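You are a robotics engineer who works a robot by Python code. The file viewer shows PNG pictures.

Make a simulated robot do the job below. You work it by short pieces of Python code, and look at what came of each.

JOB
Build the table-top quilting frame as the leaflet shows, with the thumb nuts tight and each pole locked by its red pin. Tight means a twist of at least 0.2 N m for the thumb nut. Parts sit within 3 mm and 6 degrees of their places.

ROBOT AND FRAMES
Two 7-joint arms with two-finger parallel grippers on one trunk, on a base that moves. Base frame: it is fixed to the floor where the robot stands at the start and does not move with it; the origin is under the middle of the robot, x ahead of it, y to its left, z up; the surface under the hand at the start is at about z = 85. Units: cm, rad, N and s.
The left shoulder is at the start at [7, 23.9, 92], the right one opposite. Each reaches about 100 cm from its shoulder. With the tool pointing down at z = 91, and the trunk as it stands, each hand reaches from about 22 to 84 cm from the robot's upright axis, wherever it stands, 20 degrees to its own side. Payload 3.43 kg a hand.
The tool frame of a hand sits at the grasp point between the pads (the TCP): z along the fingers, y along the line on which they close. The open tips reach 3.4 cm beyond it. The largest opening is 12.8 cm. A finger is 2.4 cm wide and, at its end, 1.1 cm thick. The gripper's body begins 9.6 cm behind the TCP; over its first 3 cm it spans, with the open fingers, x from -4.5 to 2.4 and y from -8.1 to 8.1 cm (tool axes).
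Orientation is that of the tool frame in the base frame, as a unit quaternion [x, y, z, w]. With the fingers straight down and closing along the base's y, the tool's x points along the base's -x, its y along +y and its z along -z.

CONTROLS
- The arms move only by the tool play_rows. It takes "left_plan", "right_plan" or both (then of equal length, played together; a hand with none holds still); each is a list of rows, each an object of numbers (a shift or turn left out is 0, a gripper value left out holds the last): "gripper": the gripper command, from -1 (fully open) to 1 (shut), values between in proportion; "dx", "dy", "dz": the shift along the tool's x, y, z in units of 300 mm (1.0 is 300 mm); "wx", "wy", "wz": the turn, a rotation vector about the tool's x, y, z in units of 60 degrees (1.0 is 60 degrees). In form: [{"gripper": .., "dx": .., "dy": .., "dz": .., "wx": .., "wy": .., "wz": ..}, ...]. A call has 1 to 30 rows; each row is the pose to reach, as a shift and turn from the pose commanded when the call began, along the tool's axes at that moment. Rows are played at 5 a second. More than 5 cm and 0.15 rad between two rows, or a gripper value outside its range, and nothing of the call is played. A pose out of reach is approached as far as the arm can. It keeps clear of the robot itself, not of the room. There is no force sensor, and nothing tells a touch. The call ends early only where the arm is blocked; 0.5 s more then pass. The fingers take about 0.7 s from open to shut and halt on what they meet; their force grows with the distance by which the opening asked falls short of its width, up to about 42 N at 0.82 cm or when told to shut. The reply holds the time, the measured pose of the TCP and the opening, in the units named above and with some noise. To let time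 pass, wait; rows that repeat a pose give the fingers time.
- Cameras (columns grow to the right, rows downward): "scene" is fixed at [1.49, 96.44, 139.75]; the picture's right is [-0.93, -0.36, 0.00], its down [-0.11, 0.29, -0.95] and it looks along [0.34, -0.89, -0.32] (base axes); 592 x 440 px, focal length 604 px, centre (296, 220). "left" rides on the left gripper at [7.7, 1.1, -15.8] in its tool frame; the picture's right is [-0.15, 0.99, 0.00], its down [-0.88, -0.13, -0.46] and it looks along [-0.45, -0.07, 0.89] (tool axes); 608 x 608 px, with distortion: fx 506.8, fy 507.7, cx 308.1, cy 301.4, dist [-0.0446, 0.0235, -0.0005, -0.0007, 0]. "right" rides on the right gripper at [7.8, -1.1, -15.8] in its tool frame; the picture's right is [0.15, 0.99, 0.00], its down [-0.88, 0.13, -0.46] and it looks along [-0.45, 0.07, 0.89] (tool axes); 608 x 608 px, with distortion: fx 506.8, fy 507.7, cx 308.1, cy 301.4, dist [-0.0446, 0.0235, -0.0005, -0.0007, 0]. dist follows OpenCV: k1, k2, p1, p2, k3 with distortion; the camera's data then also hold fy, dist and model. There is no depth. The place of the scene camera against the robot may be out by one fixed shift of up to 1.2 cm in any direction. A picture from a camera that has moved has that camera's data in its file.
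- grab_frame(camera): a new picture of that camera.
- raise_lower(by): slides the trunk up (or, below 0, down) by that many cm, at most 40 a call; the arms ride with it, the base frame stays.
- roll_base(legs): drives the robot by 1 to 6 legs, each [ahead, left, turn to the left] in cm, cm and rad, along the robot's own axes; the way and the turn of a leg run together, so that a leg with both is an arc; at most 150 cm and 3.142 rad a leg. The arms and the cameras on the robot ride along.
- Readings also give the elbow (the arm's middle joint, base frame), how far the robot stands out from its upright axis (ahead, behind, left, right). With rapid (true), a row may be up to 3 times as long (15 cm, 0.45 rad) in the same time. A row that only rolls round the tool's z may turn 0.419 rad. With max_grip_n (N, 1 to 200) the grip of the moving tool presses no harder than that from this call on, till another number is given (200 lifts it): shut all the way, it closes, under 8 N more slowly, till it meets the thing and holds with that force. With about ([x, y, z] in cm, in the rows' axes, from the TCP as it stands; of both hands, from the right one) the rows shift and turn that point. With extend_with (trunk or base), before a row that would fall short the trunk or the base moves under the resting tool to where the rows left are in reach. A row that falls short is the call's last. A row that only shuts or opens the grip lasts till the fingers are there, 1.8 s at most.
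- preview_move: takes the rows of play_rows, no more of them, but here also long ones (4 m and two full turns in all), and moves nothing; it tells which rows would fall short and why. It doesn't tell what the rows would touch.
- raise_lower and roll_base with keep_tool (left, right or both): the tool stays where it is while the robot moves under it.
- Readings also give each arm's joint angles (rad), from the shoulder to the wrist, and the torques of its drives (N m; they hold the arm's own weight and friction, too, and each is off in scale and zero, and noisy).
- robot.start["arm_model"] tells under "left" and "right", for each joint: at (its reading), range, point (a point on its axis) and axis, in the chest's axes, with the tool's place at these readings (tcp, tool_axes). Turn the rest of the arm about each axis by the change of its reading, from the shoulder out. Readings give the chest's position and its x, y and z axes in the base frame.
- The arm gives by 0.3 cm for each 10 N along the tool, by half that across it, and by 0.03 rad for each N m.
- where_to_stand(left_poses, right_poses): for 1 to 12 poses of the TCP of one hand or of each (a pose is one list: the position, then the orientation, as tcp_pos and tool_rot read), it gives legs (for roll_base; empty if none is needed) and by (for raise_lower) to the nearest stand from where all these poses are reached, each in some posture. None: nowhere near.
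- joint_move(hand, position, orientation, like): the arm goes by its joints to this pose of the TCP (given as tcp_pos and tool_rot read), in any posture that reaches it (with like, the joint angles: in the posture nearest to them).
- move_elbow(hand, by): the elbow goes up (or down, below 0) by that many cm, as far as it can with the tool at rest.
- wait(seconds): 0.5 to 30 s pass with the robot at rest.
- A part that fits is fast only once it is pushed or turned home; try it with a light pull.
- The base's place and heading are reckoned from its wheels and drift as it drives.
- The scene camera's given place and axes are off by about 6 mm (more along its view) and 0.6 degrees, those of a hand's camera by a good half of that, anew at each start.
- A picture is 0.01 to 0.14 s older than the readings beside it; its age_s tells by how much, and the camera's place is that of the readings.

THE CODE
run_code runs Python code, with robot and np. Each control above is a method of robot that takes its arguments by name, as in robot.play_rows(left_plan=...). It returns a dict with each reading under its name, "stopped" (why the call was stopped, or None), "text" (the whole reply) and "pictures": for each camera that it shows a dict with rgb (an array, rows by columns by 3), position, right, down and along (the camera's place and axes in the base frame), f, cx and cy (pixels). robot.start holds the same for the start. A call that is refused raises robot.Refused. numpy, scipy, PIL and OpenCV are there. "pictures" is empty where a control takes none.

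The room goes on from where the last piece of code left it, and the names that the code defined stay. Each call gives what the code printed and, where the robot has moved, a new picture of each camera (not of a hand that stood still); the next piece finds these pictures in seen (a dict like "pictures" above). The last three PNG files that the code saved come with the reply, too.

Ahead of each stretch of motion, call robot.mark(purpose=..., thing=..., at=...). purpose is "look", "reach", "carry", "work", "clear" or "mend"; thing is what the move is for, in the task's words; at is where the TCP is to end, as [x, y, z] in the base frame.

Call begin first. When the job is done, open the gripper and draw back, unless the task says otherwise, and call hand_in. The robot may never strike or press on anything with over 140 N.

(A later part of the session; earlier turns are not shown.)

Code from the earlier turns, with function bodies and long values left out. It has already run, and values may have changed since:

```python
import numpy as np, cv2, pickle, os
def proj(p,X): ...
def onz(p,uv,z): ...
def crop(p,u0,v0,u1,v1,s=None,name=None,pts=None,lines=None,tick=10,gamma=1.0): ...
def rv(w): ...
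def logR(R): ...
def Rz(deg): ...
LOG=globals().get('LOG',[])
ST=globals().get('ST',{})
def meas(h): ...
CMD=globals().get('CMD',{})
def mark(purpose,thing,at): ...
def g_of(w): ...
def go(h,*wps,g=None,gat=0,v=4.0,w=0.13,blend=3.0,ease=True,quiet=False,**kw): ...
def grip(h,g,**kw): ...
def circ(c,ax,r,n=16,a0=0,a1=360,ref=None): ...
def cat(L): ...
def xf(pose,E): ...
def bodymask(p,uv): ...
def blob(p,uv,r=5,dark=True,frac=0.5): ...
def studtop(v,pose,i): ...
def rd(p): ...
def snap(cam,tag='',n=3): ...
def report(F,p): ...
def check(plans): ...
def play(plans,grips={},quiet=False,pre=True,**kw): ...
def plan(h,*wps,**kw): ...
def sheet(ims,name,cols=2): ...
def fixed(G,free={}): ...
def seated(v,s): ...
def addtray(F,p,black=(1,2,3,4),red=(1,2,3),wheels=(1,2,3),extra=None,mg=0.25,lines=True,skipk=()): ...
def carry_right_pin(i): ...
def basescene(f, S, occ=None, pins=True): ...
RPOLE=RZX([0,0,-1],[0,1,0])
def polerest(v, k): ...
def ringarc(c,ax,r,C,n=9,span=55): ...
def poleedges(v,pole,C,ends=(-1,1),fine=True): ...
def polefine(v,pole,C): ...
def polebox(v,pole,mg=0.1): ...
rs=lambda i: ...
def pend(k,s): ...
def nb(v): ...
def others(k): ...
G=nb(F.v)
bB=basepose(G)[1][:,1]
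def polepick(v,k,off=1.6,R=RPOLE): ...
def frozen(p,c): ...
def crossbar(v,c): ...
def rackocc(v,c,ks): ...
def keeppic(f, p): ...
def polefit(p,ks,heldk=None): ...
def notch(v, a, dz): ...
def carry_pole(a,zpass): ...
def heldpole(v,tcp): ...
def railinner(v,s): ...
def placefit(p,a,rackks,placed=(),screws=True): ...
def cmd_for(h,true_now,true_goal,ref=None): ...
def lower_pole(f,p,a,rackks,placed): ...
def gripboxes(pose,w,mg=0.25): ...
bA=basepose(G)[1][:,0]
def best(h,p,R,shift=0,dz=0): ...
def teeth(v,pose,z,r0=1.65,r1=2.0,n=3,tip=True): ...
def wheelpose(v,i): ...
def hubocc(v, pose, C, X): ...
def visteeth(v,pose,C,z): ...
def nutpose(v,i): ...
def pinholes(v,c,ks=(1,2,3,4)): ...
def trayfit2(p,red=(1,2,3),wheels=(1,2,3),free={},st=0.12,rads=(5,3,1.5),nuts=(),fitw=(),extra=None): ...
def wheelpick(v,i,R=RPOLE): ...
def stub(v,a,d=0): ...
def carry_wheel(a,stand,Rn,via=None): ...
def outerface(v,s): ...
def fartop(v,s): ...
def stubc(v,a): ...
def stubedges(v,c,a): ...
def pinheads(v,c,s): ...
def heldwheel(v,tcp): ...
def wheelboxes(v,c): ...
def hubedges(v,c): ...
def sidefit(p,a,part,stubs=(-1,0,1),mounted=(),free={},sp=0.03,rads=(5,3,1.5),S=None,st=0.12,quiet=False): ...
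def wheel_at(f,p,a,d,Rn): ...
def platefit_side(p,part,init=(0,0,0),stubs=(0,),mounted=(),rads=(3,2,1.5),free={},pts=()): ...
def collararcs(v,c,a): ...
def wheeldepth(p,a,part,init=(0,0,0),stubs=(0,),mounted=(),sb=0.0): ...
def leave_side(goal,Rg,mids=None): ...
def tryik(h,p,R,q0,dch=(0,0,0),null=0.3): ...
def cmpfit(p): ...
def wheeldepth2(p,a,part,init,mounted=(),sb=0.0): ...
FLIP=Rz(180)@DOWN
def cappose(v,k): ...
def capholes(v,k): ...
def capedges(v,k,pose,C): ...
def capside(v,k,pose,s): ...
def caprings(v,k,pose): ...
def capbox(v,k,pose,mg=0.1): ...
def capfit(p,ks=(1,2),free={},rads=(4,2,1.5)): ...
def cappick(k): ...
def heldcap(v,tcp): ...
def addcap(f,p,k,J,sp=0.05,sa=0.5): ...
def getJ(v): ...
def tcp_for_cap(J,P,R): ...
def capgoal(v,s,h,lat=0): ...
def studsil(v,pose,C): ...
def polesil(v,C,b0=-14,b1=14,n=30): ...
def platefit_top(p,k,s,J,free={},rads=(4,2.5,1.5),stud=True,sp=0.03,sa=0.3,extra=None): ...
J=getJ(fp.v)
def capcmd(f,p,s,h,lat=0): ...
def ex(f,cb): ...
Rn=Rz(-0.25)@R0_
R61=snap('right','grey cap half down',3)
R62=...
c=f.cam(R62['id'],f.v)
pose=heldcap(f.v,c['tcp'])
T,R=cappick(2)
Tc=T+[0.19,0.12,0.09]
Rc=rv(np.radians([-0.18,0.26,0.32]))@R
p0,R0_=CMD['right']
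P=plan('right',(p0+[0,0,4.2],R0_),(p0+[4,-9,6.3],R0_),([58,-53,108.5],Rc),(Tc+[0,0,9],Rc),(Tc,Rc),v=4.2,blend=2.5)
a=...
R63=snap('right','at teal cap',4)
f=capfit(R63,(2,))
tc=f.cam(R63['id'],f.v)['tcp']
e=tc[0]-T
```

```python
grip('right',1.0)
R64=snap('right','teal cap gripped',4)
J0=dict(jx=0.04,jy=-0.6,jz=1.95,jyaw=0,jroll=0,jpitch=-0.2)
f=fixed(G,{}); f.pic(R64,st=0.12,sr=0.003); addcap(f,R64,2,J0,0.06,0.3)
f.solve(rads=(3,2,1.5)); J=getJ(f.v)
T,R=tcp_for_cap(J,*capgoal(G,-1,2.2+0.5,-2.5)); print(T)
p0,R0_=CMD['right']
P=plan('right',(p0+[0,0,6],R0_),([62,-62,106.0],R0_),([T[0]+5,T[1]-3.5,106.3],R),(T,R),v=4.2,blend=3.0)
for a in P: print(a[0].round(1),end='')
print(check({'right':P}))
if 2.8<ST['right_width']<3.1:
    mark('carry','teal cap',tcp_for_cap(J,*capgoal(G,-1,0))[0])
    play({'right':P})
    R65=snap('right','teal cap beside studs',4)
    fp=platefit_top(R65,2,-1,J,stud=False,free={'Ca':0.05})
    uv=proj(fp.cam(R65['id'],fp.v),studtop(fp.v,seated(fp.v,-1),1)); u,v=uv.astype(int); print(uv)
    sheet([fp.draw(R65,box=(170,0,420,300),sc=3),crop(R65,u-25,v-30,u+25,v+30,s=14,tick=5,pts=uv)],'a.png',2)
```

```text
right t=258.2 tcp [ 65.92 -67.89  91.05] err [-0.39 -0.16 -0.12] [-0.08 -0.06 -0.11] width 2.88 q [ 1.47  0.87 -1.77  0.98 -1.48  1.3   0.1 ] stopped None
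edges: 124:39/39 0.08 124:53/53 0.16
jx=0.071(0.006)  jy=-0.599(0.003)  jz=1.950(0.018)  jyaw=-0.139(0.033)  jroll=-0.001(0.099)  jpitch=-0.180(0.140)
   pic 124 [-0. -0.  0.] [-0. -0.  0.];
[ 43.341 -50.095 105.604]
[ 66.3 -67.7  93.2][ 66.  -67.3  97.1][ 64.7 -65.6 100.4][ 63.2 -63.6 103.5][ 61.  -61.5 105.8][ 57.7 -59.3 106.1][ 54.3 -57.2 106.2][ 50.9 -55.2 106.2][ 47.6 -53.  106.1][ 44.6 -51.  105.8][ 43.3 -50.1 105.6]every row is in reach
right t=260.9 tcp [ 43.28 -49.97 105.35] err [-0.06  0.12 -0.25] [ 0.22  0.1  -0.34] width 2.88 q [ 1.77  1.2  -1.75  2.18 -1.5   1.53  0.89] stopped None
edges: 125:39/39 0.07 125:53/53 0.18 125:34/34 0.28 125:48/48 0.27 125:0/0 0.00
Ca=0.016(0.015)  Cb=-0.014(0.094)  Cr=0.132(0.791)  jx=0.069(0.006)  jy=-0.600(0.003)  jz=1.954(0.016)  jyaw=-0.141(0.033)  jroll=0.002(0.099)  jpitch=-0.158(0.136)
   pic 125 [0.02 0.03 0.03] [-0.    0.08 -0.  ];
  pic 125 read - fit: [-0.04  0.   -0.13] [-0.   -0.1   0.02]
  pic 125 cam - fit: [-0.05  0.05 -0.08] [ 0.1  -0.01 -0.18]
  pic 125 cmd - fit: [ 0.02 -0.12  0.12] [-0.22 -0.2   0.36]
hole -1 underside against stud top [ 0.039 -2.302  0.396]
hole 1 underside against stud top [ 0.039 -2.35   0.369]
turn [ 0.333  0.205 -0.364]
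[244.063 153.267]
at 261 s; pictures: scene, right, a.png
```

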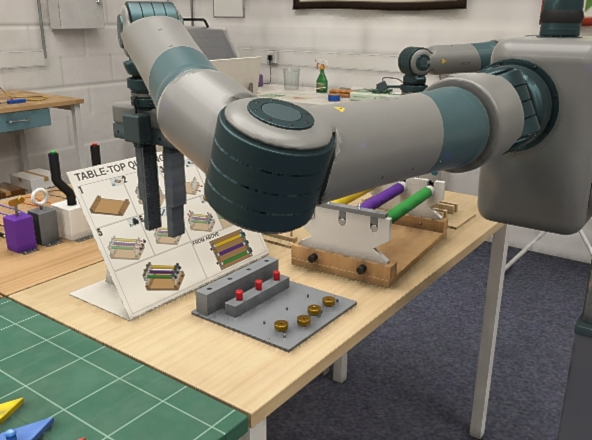

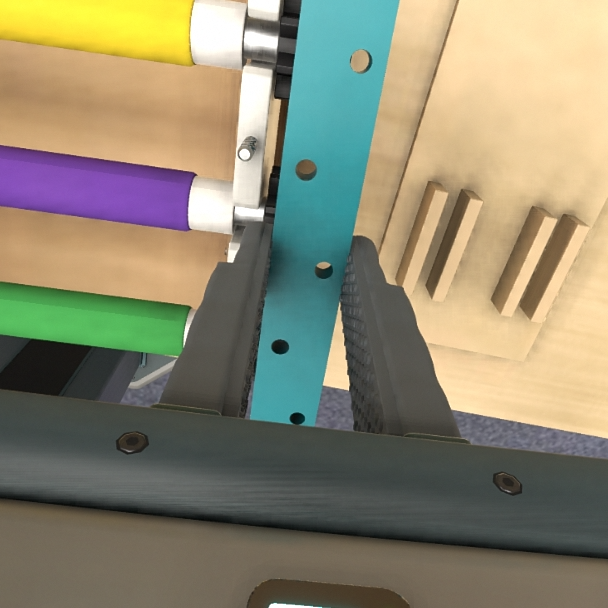

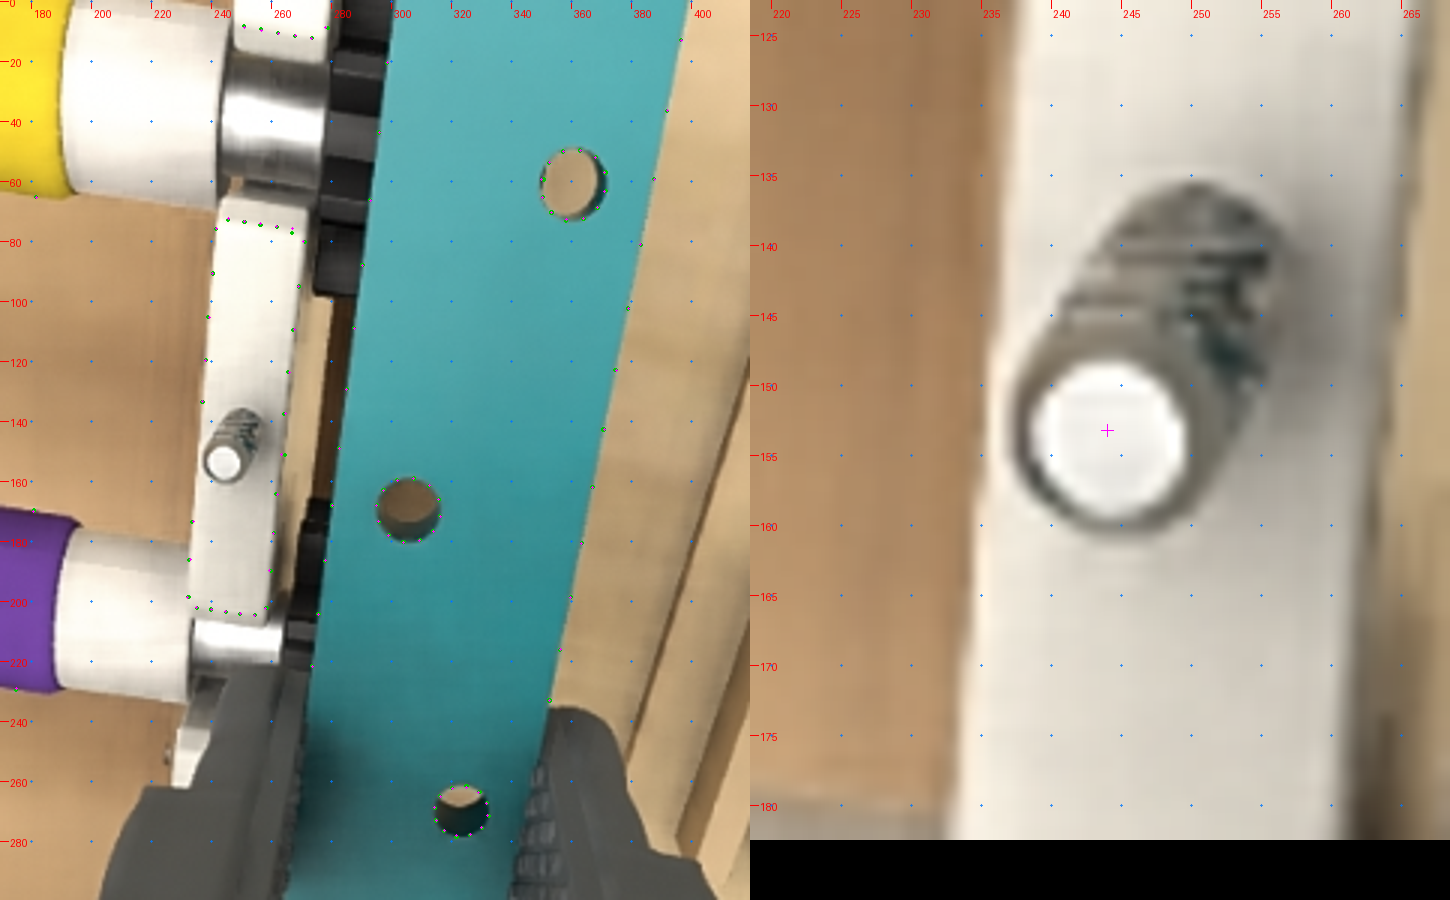

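```python
def ex(f,cb): f.point(R65,lambda v,c:studtop(v,seated(v,-1),1),(244.1,153.9),0.25)
fp=platefit_top(R65,2,-1,J,stud=False,extra=ex,free={'Ca':0.05}); J=getJ(fp.v)
A=capcmd(fp,R65,-1,0.38); print(A[0]-CMD['right'][0])
go('right',A,v=1.2)
R66=snap('right','teal cap over studs',4)
f=platefit_top(R66,2,-1,J,stud=False,free={})
c=f.cam(R66['id'],f.v); pose=heldcap(f.v,c['tcp']); uv=proj(c,np.array([pose[0]+pose[1]@[G['Ds'],0,-1-h] for h in(0,0.38)])); print(uv); u,v=uv[0].astype(int)
crop(R66,u-25,v-20,u+25,v+30,s=18,tick=5,pts=uv).save('a.png')
```

```text
edges: 125:39/39 0.07 125:53/53 0.18 125:34/34 0.26 125:47/47 0.25 125:0/0 0.00
points px: [0.4]
Ca=0.015(0.015)  Cb=-0.015(0.094)  Cr=0.178(0.306)  jx=0.069(0.006)  jy=-0.600(0.003)  jz=1.954(0.016)  jyaw=-0.141(0.033)  jroll=0.002(0.099)  jpitch=-0.158(0.136)
   pic 125 [0.03 0.03 0.02] [-0.02  0.14  0.02];
  pic 125 read - fit: [-0.05  0.   -0.12] [ 0.01 -0.16  0.  ]
  pic 125 cam - fit: [-0.06  0.05 -0.07] [ 0.12 -0.06 -0.2 ]
  pic 125 cmd - fit: [ 0.01 -0.12  0.13] [-0.21 -0.25  0.34]
hole -1 underside against stud top [ 0.043 -2.301  0.389]
hole 1 underside against stud top [ 0.043 -2.346  0.355]
turn [ 0.322  0.259 -0.346]
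[-0.239  2.328  0.012]
right t=262.2 tcp [ 42.88 -47.67 105.67] err [-0.22  0.1   0.05] [ 0.35  0.   -0.34] width 2.88 q [ 1.76  1.16 -1.74  2.21 -1.51  1.53  0.96] stopped None
edges: 126:39/39 0.08 126:53/53 0.15 126:0/0 0.00 126:55/55 0.26 126:0/0 0.00
Cb=0.027(0.150)  Cr=0.093(0.800)  jx=0.073(0.006)  jy=-0.600(0.003)  jz=1.948(0.016)  jyaw=-0.127(0.034)  jroll=0.001(0.099)  jpitch=-0.181(0.135)
   pic 126 [0.07 0.01 0.01] [ 0.03 -0.06  0.03];
  pic 126 read - fit: [-0.16  0.04  0.03] [-0.04  0.11 -0.13]
  pic 126 cam - fit: [-0.12 -0.01 -0.06] [ 0.12 -0.03  0.01]
  pic 126 cmd - fit: [ 0.07 -0.06 -0.03] [-0.39  0.11  0.22]
hole -1 underside against stud top [-0.095 -0.106  0.52 ]
hole 1 underside against stud top [-0.095 -0.088  0.573]
turn [ 0.153 -0.401  0.14 ]
[[305.836 163.372]
 [305.883 161.126]]
at 262 s; pictures: scene, right, a.png
```

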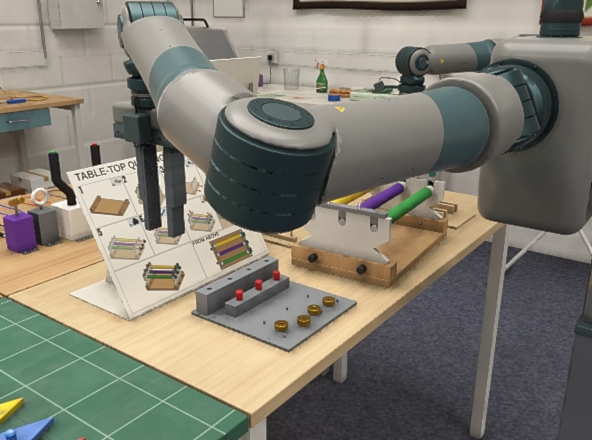

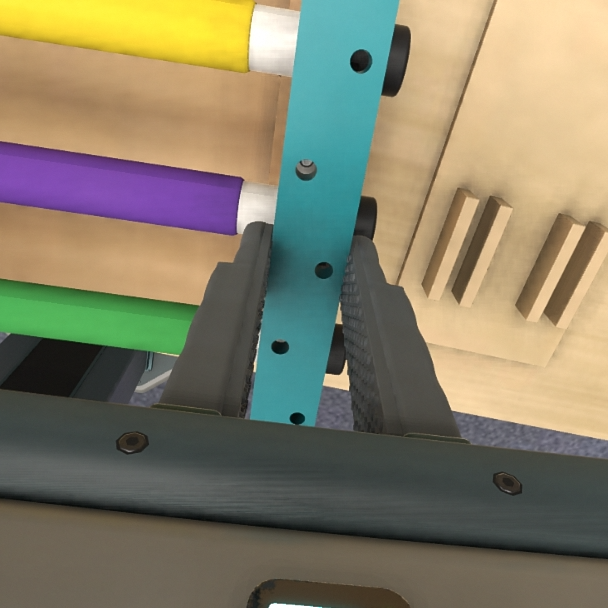

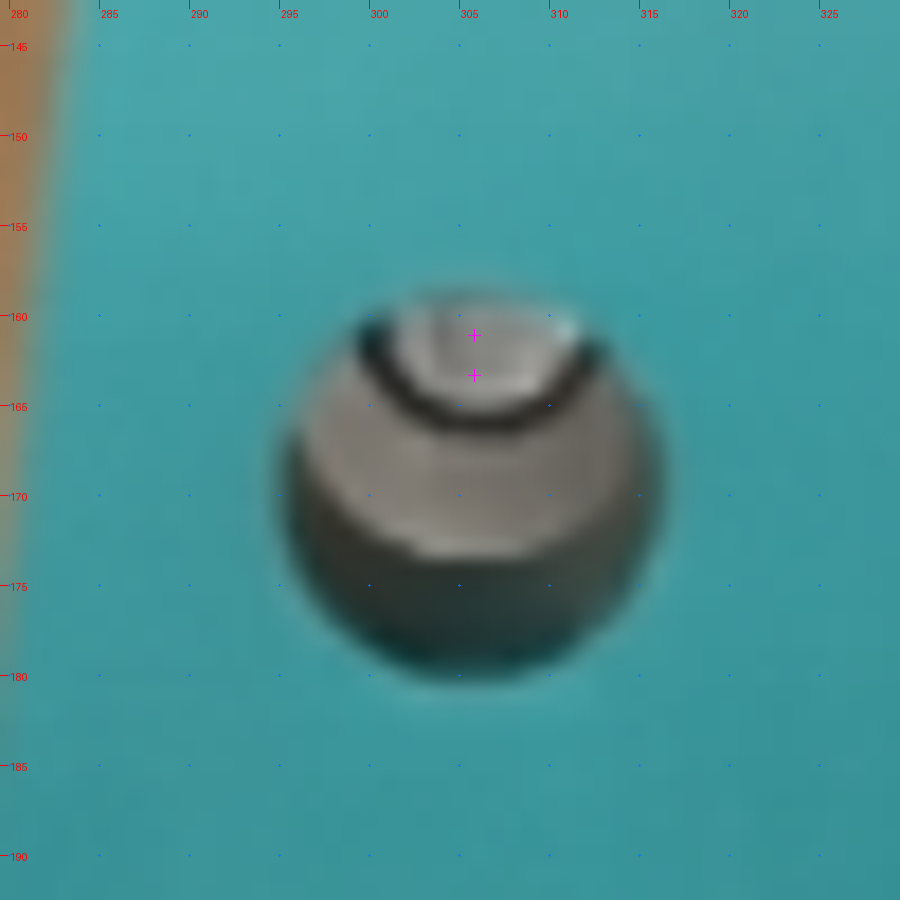

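```python
p0,R0_=CMD['right']; a=p0+bA*0.02
go('right',(a+[0,0,-1.5],R0_),v=0.5,ease=False)
e=meas('right')[0]-CMD['right'][0]
R67=snap('right','teal cap half down',2)
if e[2]<0.3:
    go('right',(a+[0,0,-2.85],R0_),v=0.6,ease=False)
    R68=snap('right','teal cap down',3); S34=snap('scene','',3)
    f=platefit_top(R68,2,-1,J,stud=False,free={})
    c=f.cam(R68['id'],f.v); pose=heldcap(f.v,c['tcp']); uv=np.array([proj(c,pose[0]+pose[1]@[i*G['Ds'],0,1.2]) for i in(1,-1)]); print(uv)
    sheet([crop(R68,285,150,335,200,s=12,tick=5,pts=uv),crop(R68,255,330,305,380,s=12,tick=5,pts=uv),crop(R68,335,35,385,85,s=12,tick=5,gamma=0.5)],'a.png',3)
```

```text
right t=263.5 tcp [ 42.86 -47.68 104.04] err [-0.26  0.08 -0.08] [ 0.35  0.   -0.23] width 2.88 q [ 1.76  1.16 -1.79  2.22 -1.54  1.48  0.96] stopped None
right t=264.4 tcp [ 42.85 -47.65 102.83] err [-0.27  0.11  0.06] [ 0.43  0.25 -0.23] width 2.88 q [ 1.74  1.16 -1.8   2.21 -1.56  1.47  0.96] stopped None
edges: 128:39/39 0.10 128:53/53 0.18 128:0/0 0.00 128:48/48 0.31 128:0/0 0.00
Cb=0.027(0.150)  Cr=0.093(0.800)  jx=0.069(0.006)  jy=-0.598(0.003)  jz=1.944(0.016)  jyaw=-0.107(0.034)  jroll=0.009(0.099)  jpitch=-0.181(0.139)
   pic 128 [0.03 0.   0.15] [ 0.04 -0.   -0.04];
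  pic 128 read - fit: [-0.13  0.06 -0.15] [-0.03  0.07 -0.01]
  pic 128 cam - fit: [-0.11 -0.03 -0.07] [ 0.12 -0.03  0.05]
  pic 128 cmd - fit: [ 0.14 -0.05 -0.22] [-0.46 -0.18  0.22]
hole -1 underside against stud top [-0.163 -0.101 -2.117]
hole 1 underside against stud top [-0.163 -0.081 -2.101]
turn [ 0.251 -0.121  0.159]
[[305.523 178.287]
 [278.315 362.912]]
at 264 s; pictures: scene, right, a.png
```

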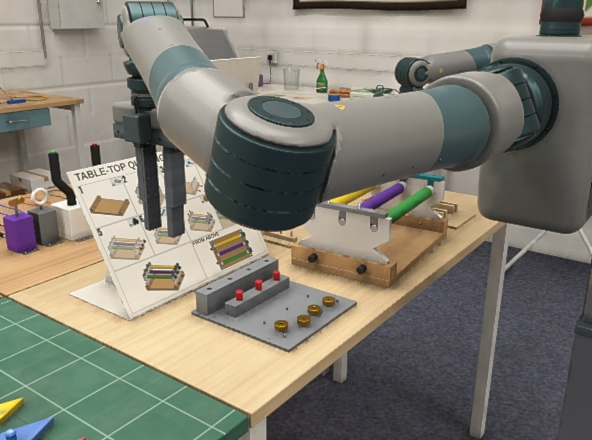

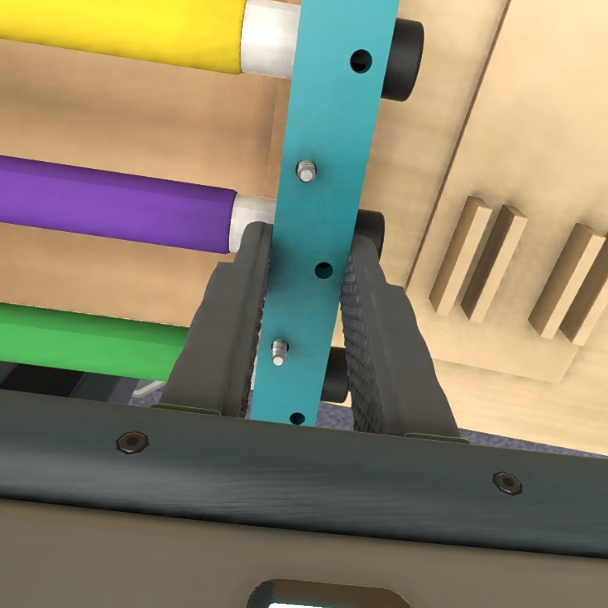

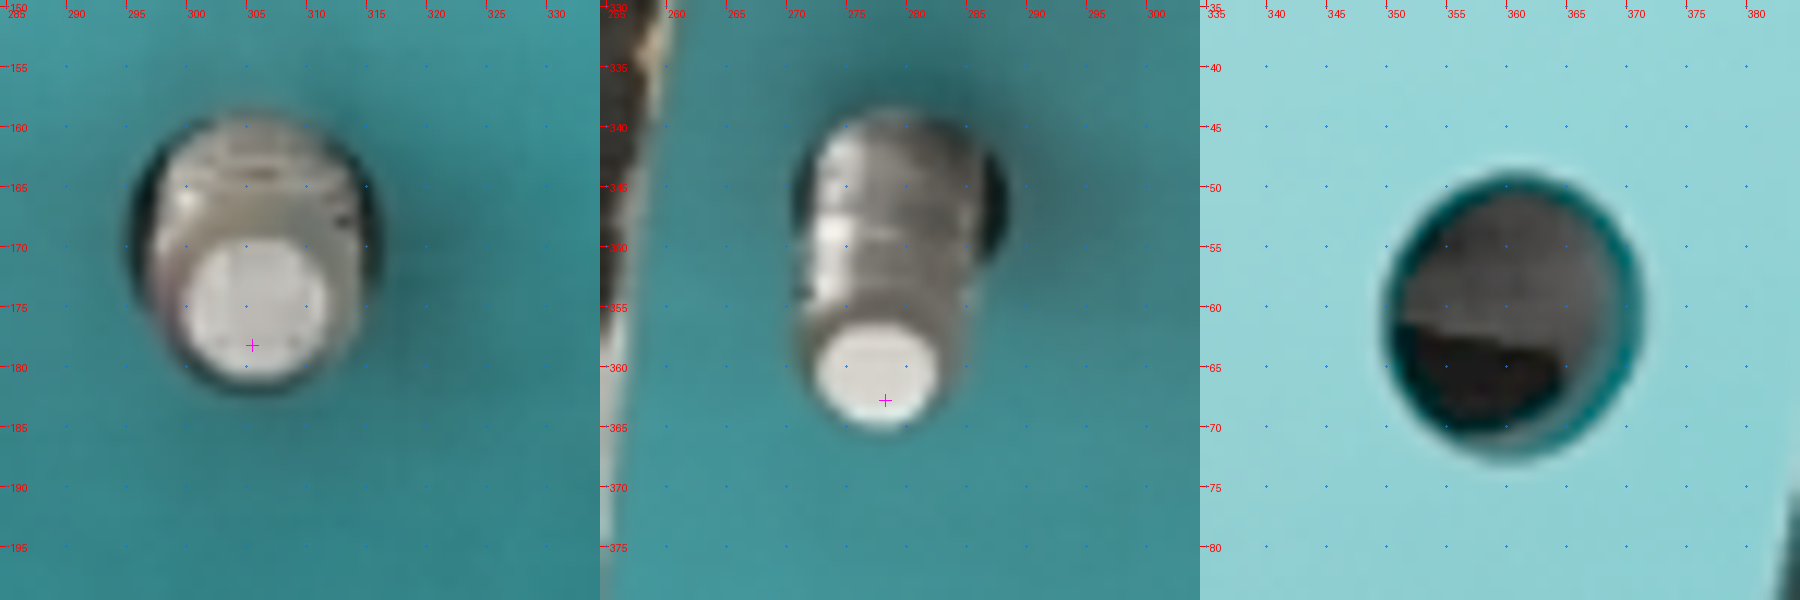

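```python
print([k for k in ST.keys()])
ims=[]
N=np.array([nutpose(G,i)+[0,0,0.8] for i in(1,2,3,4)])
for p in LOG:
    uv=proj(p,N); h,w=p['rgb'].shape[:2]
    ok=(uv[:,0]>20)&(uv[:,0]<w-20)&(uv[:,1]>20)&(uv[:,1]<h-20)&~bodymask(p,uv)
    if ok.any() and p['cam']!='scene':
        d=N-p['position']; el=np.degrees(np.arcsin(-d[:,2]/np.linalg.norm(d,axis=1)))
        print(p['id'],p['cam'],p['tag'],[(i+1,int(el[i]),int(np.linalg.norm(d[i]))) for i in range(4) if ok[i]])
S=S34; uv=proj(S,N); print(uv)
crop(S34,265,285,350,345,s=16).save('a.png')
```

```text
['stopped', 'time_s', 'left_tcp_pos', 'left_tool_rot', 'left_width', 'left_joint angles', 'left_joint torques', 'left_elbow', 'right_tcp_pos', 'right_tool_rot', 'right_width', 'right_joint angles', 'right_joint torques', 'right_elbow', 'trunk travel left (down, up)', 'robot x, y, heading', 'stands out', 'chest position', 'chest axes', 'arm_model', "left joints allow a turn about the tool's z of", 'last', "right joints allow a turn about the tool's z of", 'left hand out of reach, approached as far as the arm can']
26 left before pin 2 [(1, 30, 40), (2, 33, 37)]
76 right above wheel 1 [(1, 75, 34), (2, 81, 34)]
78 right at wheel 1 [(1, 66, 21), (2, 76, 20)]
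79 right wheel 1 gripped [(1, 67, 21), (2, 76, 20)]
80 right wheel before green stub [(1, 13, 82), (2, 12, 86), (3, 11, 91), (4, 11, 95)]
81 right wheel at green stub [(1, 14, 76), (2, 13, 81), (3, 12, 86), (4, 12, 89)]
83 right wheel on green stub [(1, 14, 75), (2, 13, 80), (3, 12, 84), (4, 12, 88)]
85 right wheel pushed [(1, 14, 74), (2, 14, 79), (3, 13, 83), (4, 12, 87)]
87 right wheel1 on [(1, 14, 74), (2, 14, 79), (3, 13, 83), (4, 12, 87)]
89 right wheel 1 pulled [(1, 14, 75), (2, 13, 79), (3, 13, 84), (4, 12, 88)]
91 right above wheel 2 [(1, 62, 32), (2, 70, 30), (3, 76, 29), (4, 84, 29)]
93 right at wheel 2 [(1, 52, 24), (2, 62, 22), (3, 70, 21), (4, 81, 20)]
94 right wheel 2 gripped [(1, 52, 24), (2, 61, 22), (3, 70, 21), (4, 81, 20)]
95 right wheel 2 ? [(1, 52, 24), (2, 62, 22), (3, 70, 21), (4, 81, 20)]
96 right wheel 2 gripped [(1, 52, 25), (2, 62, 22), (3, 70, 21), (4, 81, 20)]
97 right wheel before purple stub [(1, 14, 77), (2, 13, 82), (3, 12, 86), (4, 12, 90)]
99 right wheel on purple stub [(1, 14, 75), (2, 13, 80), (3, 12, 84), (4, 12, 88)]
101 right wheel 2 pushed [(1, 14, 74), (2, 13, 79), (3, 13, 83), (4, 12, 87)]
103 right wheel 2 pulled [(1, 14, 75), (2, 13, 79), (3, 13, 84), (4, 12, 88)]
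104 right above wheel 3 [(4, 65, 27)]
105 right at wheel 3 [(3, 66, 19), (4, 55, 21)]
106 right wheel 3 gripped [(3, 67, 18), (4, 56, 20)]
107 right wheel before yellow stub [(1, 17, 77), (2, 16, 81), (3, 15, 86), (4, 15, 89)]
109 right wheel on yellow stub [(1, 18, 75), (2, 17, 79), (3, 16, 84), (4, 15, 87)]
111 right wheel 3 pushed [(1, 18, 74), (2, 17, 78), (3, 16, 83), (4, 15, 86)]
113 right wheel 3 pulled [(1, 18, 74), (2, 17, 79), (3, 16, 83), (4, 15, 87)]
117 right grey cap beside studs [(1, 57, 41)]
118 right grey cap over studs [(1, 59, 40)]
119 right grey cap half down [(1, 58, 39)]
120 right grey cap down [(1, 57, 38)]
[[327.959 301.557]
 [313.384 310.26 ]
 [302.966 320.762]
 [280.684 326.014]]
at 264 s; pictures: a.png
```

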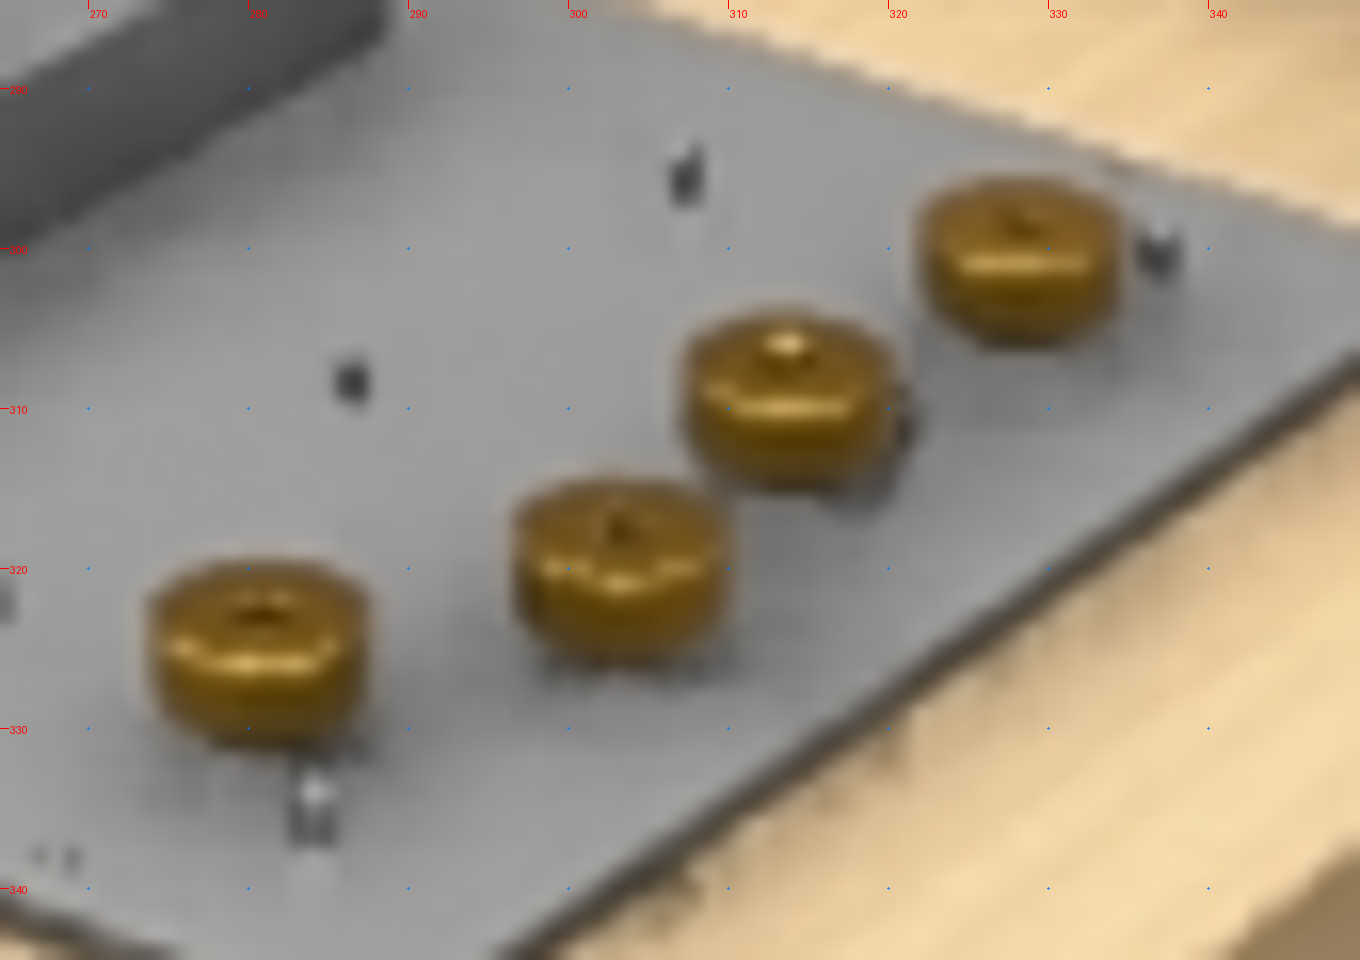

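```python
def cr(p,X,r=35,s=9,**kw):
    u,v=proj(p,X).astype(int); return crop(p,u-r,v-r,u+r,v+r,s=s,tick=10,**kw)
def rings(p,i): return proj(p,np.vstack([circ(nutpose(G,i)+[0,0,z],[0,0,1],r,24)[0] for z,r in((1.5,1.22),(0.5,1.3))]))
sheet([cr(LOG[26],N[0]),cr(LOG[120],N[0]),cr(LOG[106],N[3],50,6),cr(LOG[96],N[0]),cr(LOG[119],N[1]),cr(LOG[76],N[0])],'a.png',3)
print(ST['right_joint torques'],ST["right joints allow a turn about the tool's z of"],ST["left joints allow a turn about the tool's z of"])
print(onz(LOG[120],[(94,239),(70.5,147)],85.67+0.6),onz(LOG[119 ],[(0,0)],86), onz(LOG[118],[(105,228),(27,210)],86.27),onz(LOG[106],[(505,201)],86.27))
```

```text
[14.41, -2.36, 8.06, -0.49, 0.42, 0.15, -0.06] [1.92, -3.84] [1.92, -4.014]
[[33.014  0.899 86.27 ]
 [38.953  2.584 86.27 ]] [46.204  7.462 86.   ] [[32.92   1.094 86.27 ]
 [33.015  6.702 86.27 ]] [32.97  18.461 86.27 ]
at 264 s; pictures: a.png
```

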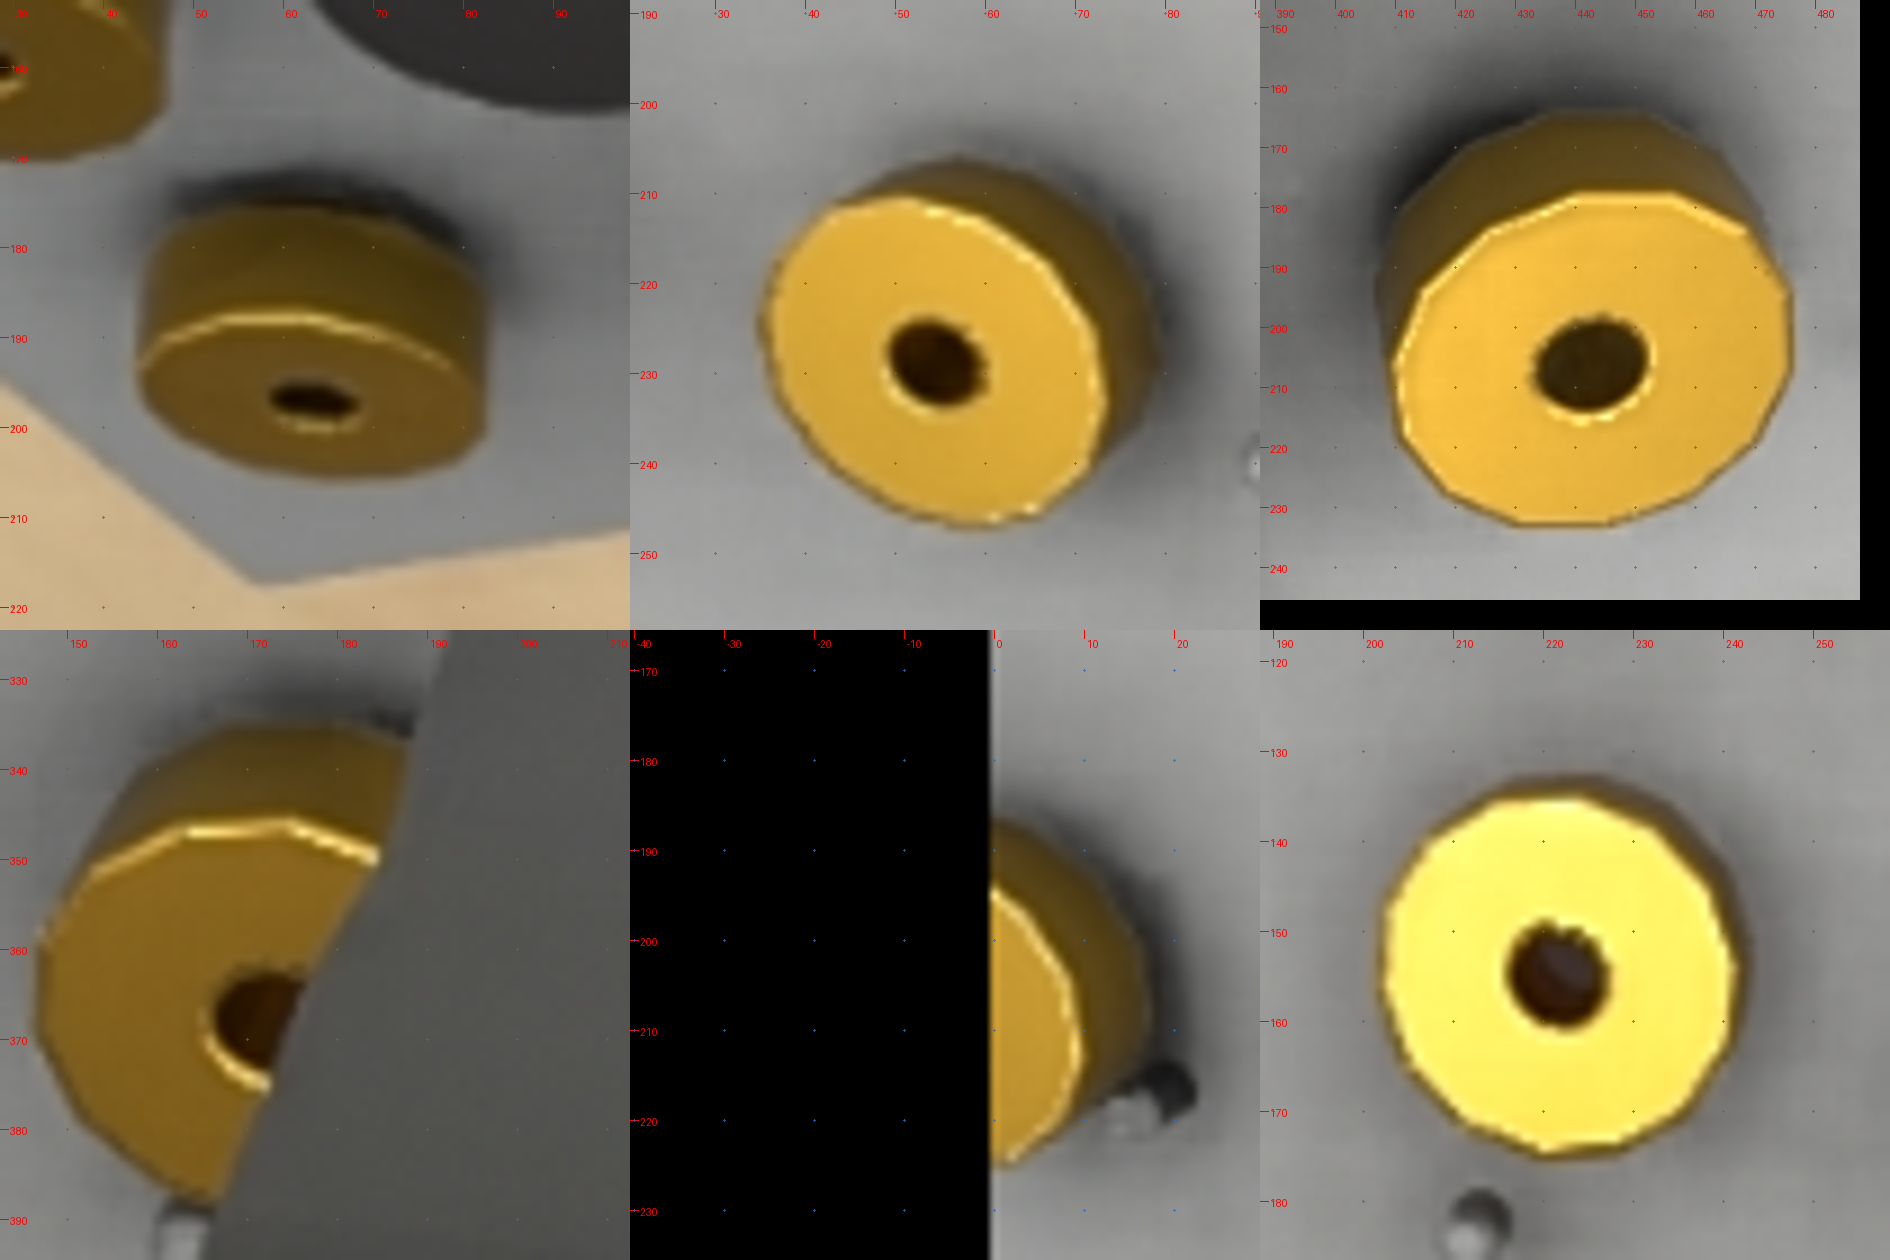

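```python
p0,R0_=CMD['right']; mark('clear','teal cap',p0+[0,0,6]); a=p0+bA*0.1
play({'right':[(a,R0_),(a,R0_),(a+[0,0,0.1],R0_),(a+[0,0,0.1],R0_)]},{'right':[None,g_of(4.4),None,None]})
def nutpick(i,R): return nutpose(G,i)+[0,0,0.4+3.39],R
T,R=nutpick(1,RPOLE); mark('reach','thumb nut',T)
p0,R0_=CMD['right']; w=logR(R0_.T@R)
P=plan('right',(p0+[0,0,4.5],R0_),([41,-37,108.8],R0_@rv(w*0.25)),([35,-7,108],R0_@rv(w*0.9)),(T+[0,0,9],R),(T,R),v=4.2,blend=2.5)
gr=[None]*len(P); gr[6]=g_of(3.8)
for a in P: print(a[0].round(1),end='')
play({'right':P},{'right':gr})
R69=snap('right','at nut 1',4); S35=snap('scene','',3)
f=trayfit2(R69,wheels=(),free={'n1u':0.05,'n1v':0.05},nuts=(1,2)); tc=f.cam(R69['id'],f.v)['tcp']; e=tc[0]-nutpose(f.v,1)-[0,0,3.79]; print('off',e)
f.draw(R69,box=(230,80,400,320)).save('a.png')
```

```text
right t=265.6 tcp [ 42.83 -47.79 102.8 ] err [-0.39 -0.03 -0.07] [ 0.02 -0.06 -0.34] width 4.41 q [ 1.74  1.15 -1.8   2.22 -1.57  1.47  0.97] stopped None
[ 43.2 -47.8 104.9][ 42.7 -45.5 107.7][ 42.  -41.7 108.2][ 41.2 -38.  108.6][ 40.4 -34.1 108.7][ 39.6 -30.2 108.6][ 38.8 -26.2 108.5][ 38.  -22.2 108.4][ 37.2 -18.2 108.3][ 36.4 -14.2 108.2][ 35.7 -10.3 108.1][ 34.9  -6.4 107.2][ 34.5  -3.2 104.5][ 34.1  -0.2 101.8][33.7  2.6 98.8][33.6  3.4 94.8][33.6  3.4 91.1][33.6  3.4 89.5]right t=269.9 tcp [33.58  3.57 89.53] err [0.   0.2  0.07] [ 0.09 -0.07  0.01] width 3.78 q [ 1.49 -0.17 -1.89  1.83 -1.73  1.3   0.46] stopped None
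edges: 130:34/34 0.27 130:8/8 0.36 130:0/0 0.00 130:0/0 0.00 130:0/0 0.00 130:34/34 0.17 130:34/34 0.29
n1u=33.564(0.010)  n1v=3.386(0.011)
   pic 130 [0.15 0.06 0.05] [-0.21  0.04 -0.07];
  pic 130 read - fit: [-0.15  0.04 -0.03] [ 0.23 -0.07  0.13]
  pic 130 cam - fit: [-0.12 -0.07 -0.04] [ 0.22 -0.02 -0.02]
  pic 130 cmd - fit: [-0.16 -0.16 -0.09] [0.14 0.   0.12]
off [0.174 0.138 0.092]
at 270 s; pictures: scene, right, a.png
```

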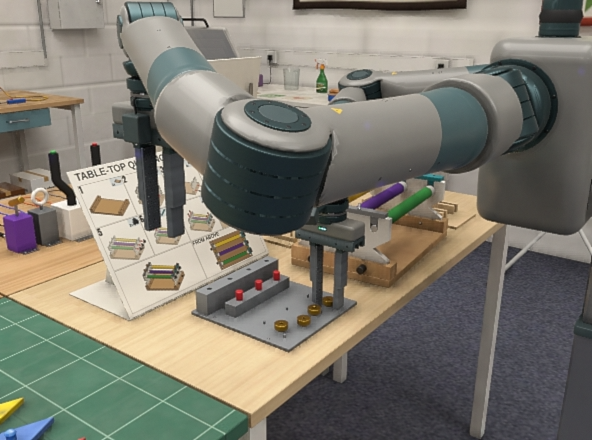

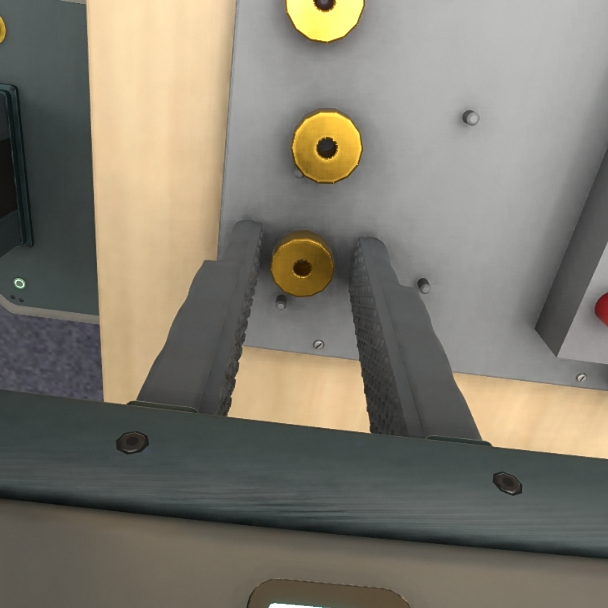

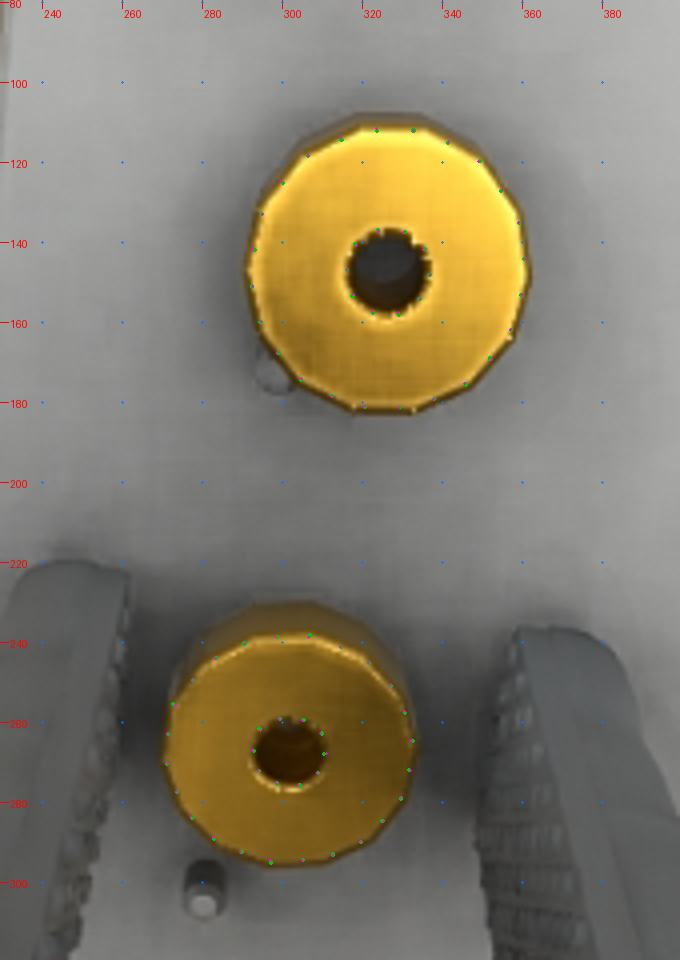

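```python
src='''
def heldnut(v,tcp):
    T,R=tcp; return T+R@[v['mx'],v['my'],v['mz']],-R[:,2]      # top centre, up
def nutrings(v,o,ax): return cat([circ(o,ax,v['nr'],28),circ(o,ax,v['nhr'],12)])
def addnut(f,p,M,sp=0.05,sz=0.02):
    if 'mx' not in f.v: f.par(mx=(M[0],sp),my=(M[1],sp),mz=(M[2],sz))
    f.edges(p,lambda v,c:nutrings(v,*heldnut(v,c['tcp'])),sig=0.8,along=0.5,mg=0.05)
def getM(v): return np.array([v['mx'],v['my'],v['mz']])
def Raz(az): return Rz(az)@FLIP      # tool down, its x toward this azimuth
def caponpose(v,k):
    P,R=seated(v,3-2*k); return P+R@[v[f'e{k}a'],v[f'e{k}b'],1.0],R@Rz(v[f'e{k}y'])
def framefit(p,k,M=None,free={},rads=(4,2.5,1.5),studs=(-1,1),nuts=(),pts=(),pins=(),quiet=False,sp=0.03,extra=None,st=0.12):
    s=3-2*k; n='D' if s>0 else 'C'
    f=fixed(G,{n+'b':0.12,f'e{k}a':0.04,f'e{k}b':0.04,f'e{k}y':0.3,**free}); f.pic(p,st=st,sr=0.003)
    if M is not None: addnut(f,p,M,sp)
    def occ(v,c,own=False):
        B=[]
        if M is not None:
            o,ax=heldnut(v,c['tcp']); B.append(((o,c['tcp'][1]),[-1.4,-1.4,-0.1],[1.4,1.4,1.6]))
        for i in nuts: B.append(((studtop(v,seated(v,s),i),np.eye(3)),[-1.45,-1.45,-1.19],[1.45,1.45,0.45]))
        return B
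    sb=lambda v,c:occ(v,c)+[((studtop(v,seated(v,s),i),np.eye(3)),[-.4,-.4,-1.19],[.4,.4,.1]) for i in(-1,1)]
    f.edges(p,lambda v,c:capedges(v,k,caponpose(v,k),c['position']),sb,sig=0.6,thr=4)
    if k==2: f.edges(p,lambda v,c:xf(caponpose(v,2),cat([circ([i*v['Dn'],-v['co'],0],[0,0,1],v['cr2'],12) for i in(-1,0,1) if i not in pins])),sb,sig=0.5,along=0.5)
    for i in studs: f.edges(p,lambda v,c,i=i:circ(studtop(v,seated(v,s),i),[0,0,1],v['st'],10),occ,sig=0.4,along=0.4)
    f.edges(p,lambda v,c:polesil(v,c['position']),lambda v,c:occ(v,c)+[capbox(v,j,caponpose(v,j)) for j in(1,2)],sig=0.9)
    for fn,uv in pts: f.point(p,fn,uv,0.3)
    if extra: extra(f)
    f.solve(rads=rads); report(f,p); return f
def nutoff(f,p,s,i):
    o,ax=heldnut(f.v,f.cam(p['id'],f.v)['tcp']); return o-ax*f.v['nh']-studtop(f.v,seated(f.v,s),i)
'''
open('lib18.py','w').write(src); exec(src)
G.update(e1a=0,e1b=0,e1y=0,e2a=0,e2b=0,e2y=0,st=0.205,n1u=33.564,n1v=3.386)
p0,R0_=CMD['right']
play({'right':[(p0-e*[0.9,1,0.6],R0_)]*2},{'right':[None,1.0]})
if ST['right_width']>2.8: grip('right',1.0)
R70=snap('right','nut 1 gripped',4)
f=fixed(G,{}); f.pic(R70,st=0.12,sr=0.003); addtray(f,R70,(),(1,2,3),()); addnut(f,R70,(0,0,2.3),0.1,0.1)
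f.edges(R70,lambda v,c:nutrings(v,nutpose(v,2)+[0,0,1.5],[0,0,1]),sig=0.8,along=0.5)
f.extra.append(lambda v:(heldnut(v,f.cam(R70['id'],v)['tcp'])[0][2]-v['tz']-v['nh'])/0.01)
f.solve(rads=(4,2,1.5)); M=getM(f.v); print(M)
f.draw(R70,box=(260,215,350,305),gamma=0.7).save('a.png')
St=studtop(G,seated(G,-1),-1); print(St)
for az in(200,210,220):
    q,e_,m=tryik('right',St+[0,0,3.8],Raz(az),np.array([1.74,1.15,-1.8,2.22,-1.57,1.47,-2.4])); print(az,q.round(2),round(e_,2),round(m,2))
```

```text
right t=270.6 tcp [33.49  3.4  89.41] err [0.07 0.17 0.  ] [0.   0.   0.01] width 2.4 q [ 1.49 -0.16 -1.89  1.84 -1.74  1.3   0.46] stopped None
edges: 132:33/33 0.26 132:4/4 0.71 132:0/0 0.00 132:0/0 0.00 132:38/38 0.22 132:40/40 0.40
mx=-0.093(0.013)  my=-0.016(0.009)  mz=2.351(0.022)
   pic 132 [0.14 0.09 0.07] [-0.21  0.07 -0.06];
[-0.093 -0.016  2.351]
[ 39.417 -47.293 102.15 ]
200 [ 1.53  1.21 -1.44  2.31 -1.52  1.64 -2.39] 0.0 0.21
210 [ 1.52  1.21 -1.44  2.31 -1.52  1.64 -2.57] 0.0 0.21
220 [ 1.52  1.21 -1.44  2.31 -1.52  1.64 -2.74] 0.0 0.21
at 271 s; pictures: scene, right, a.png
```

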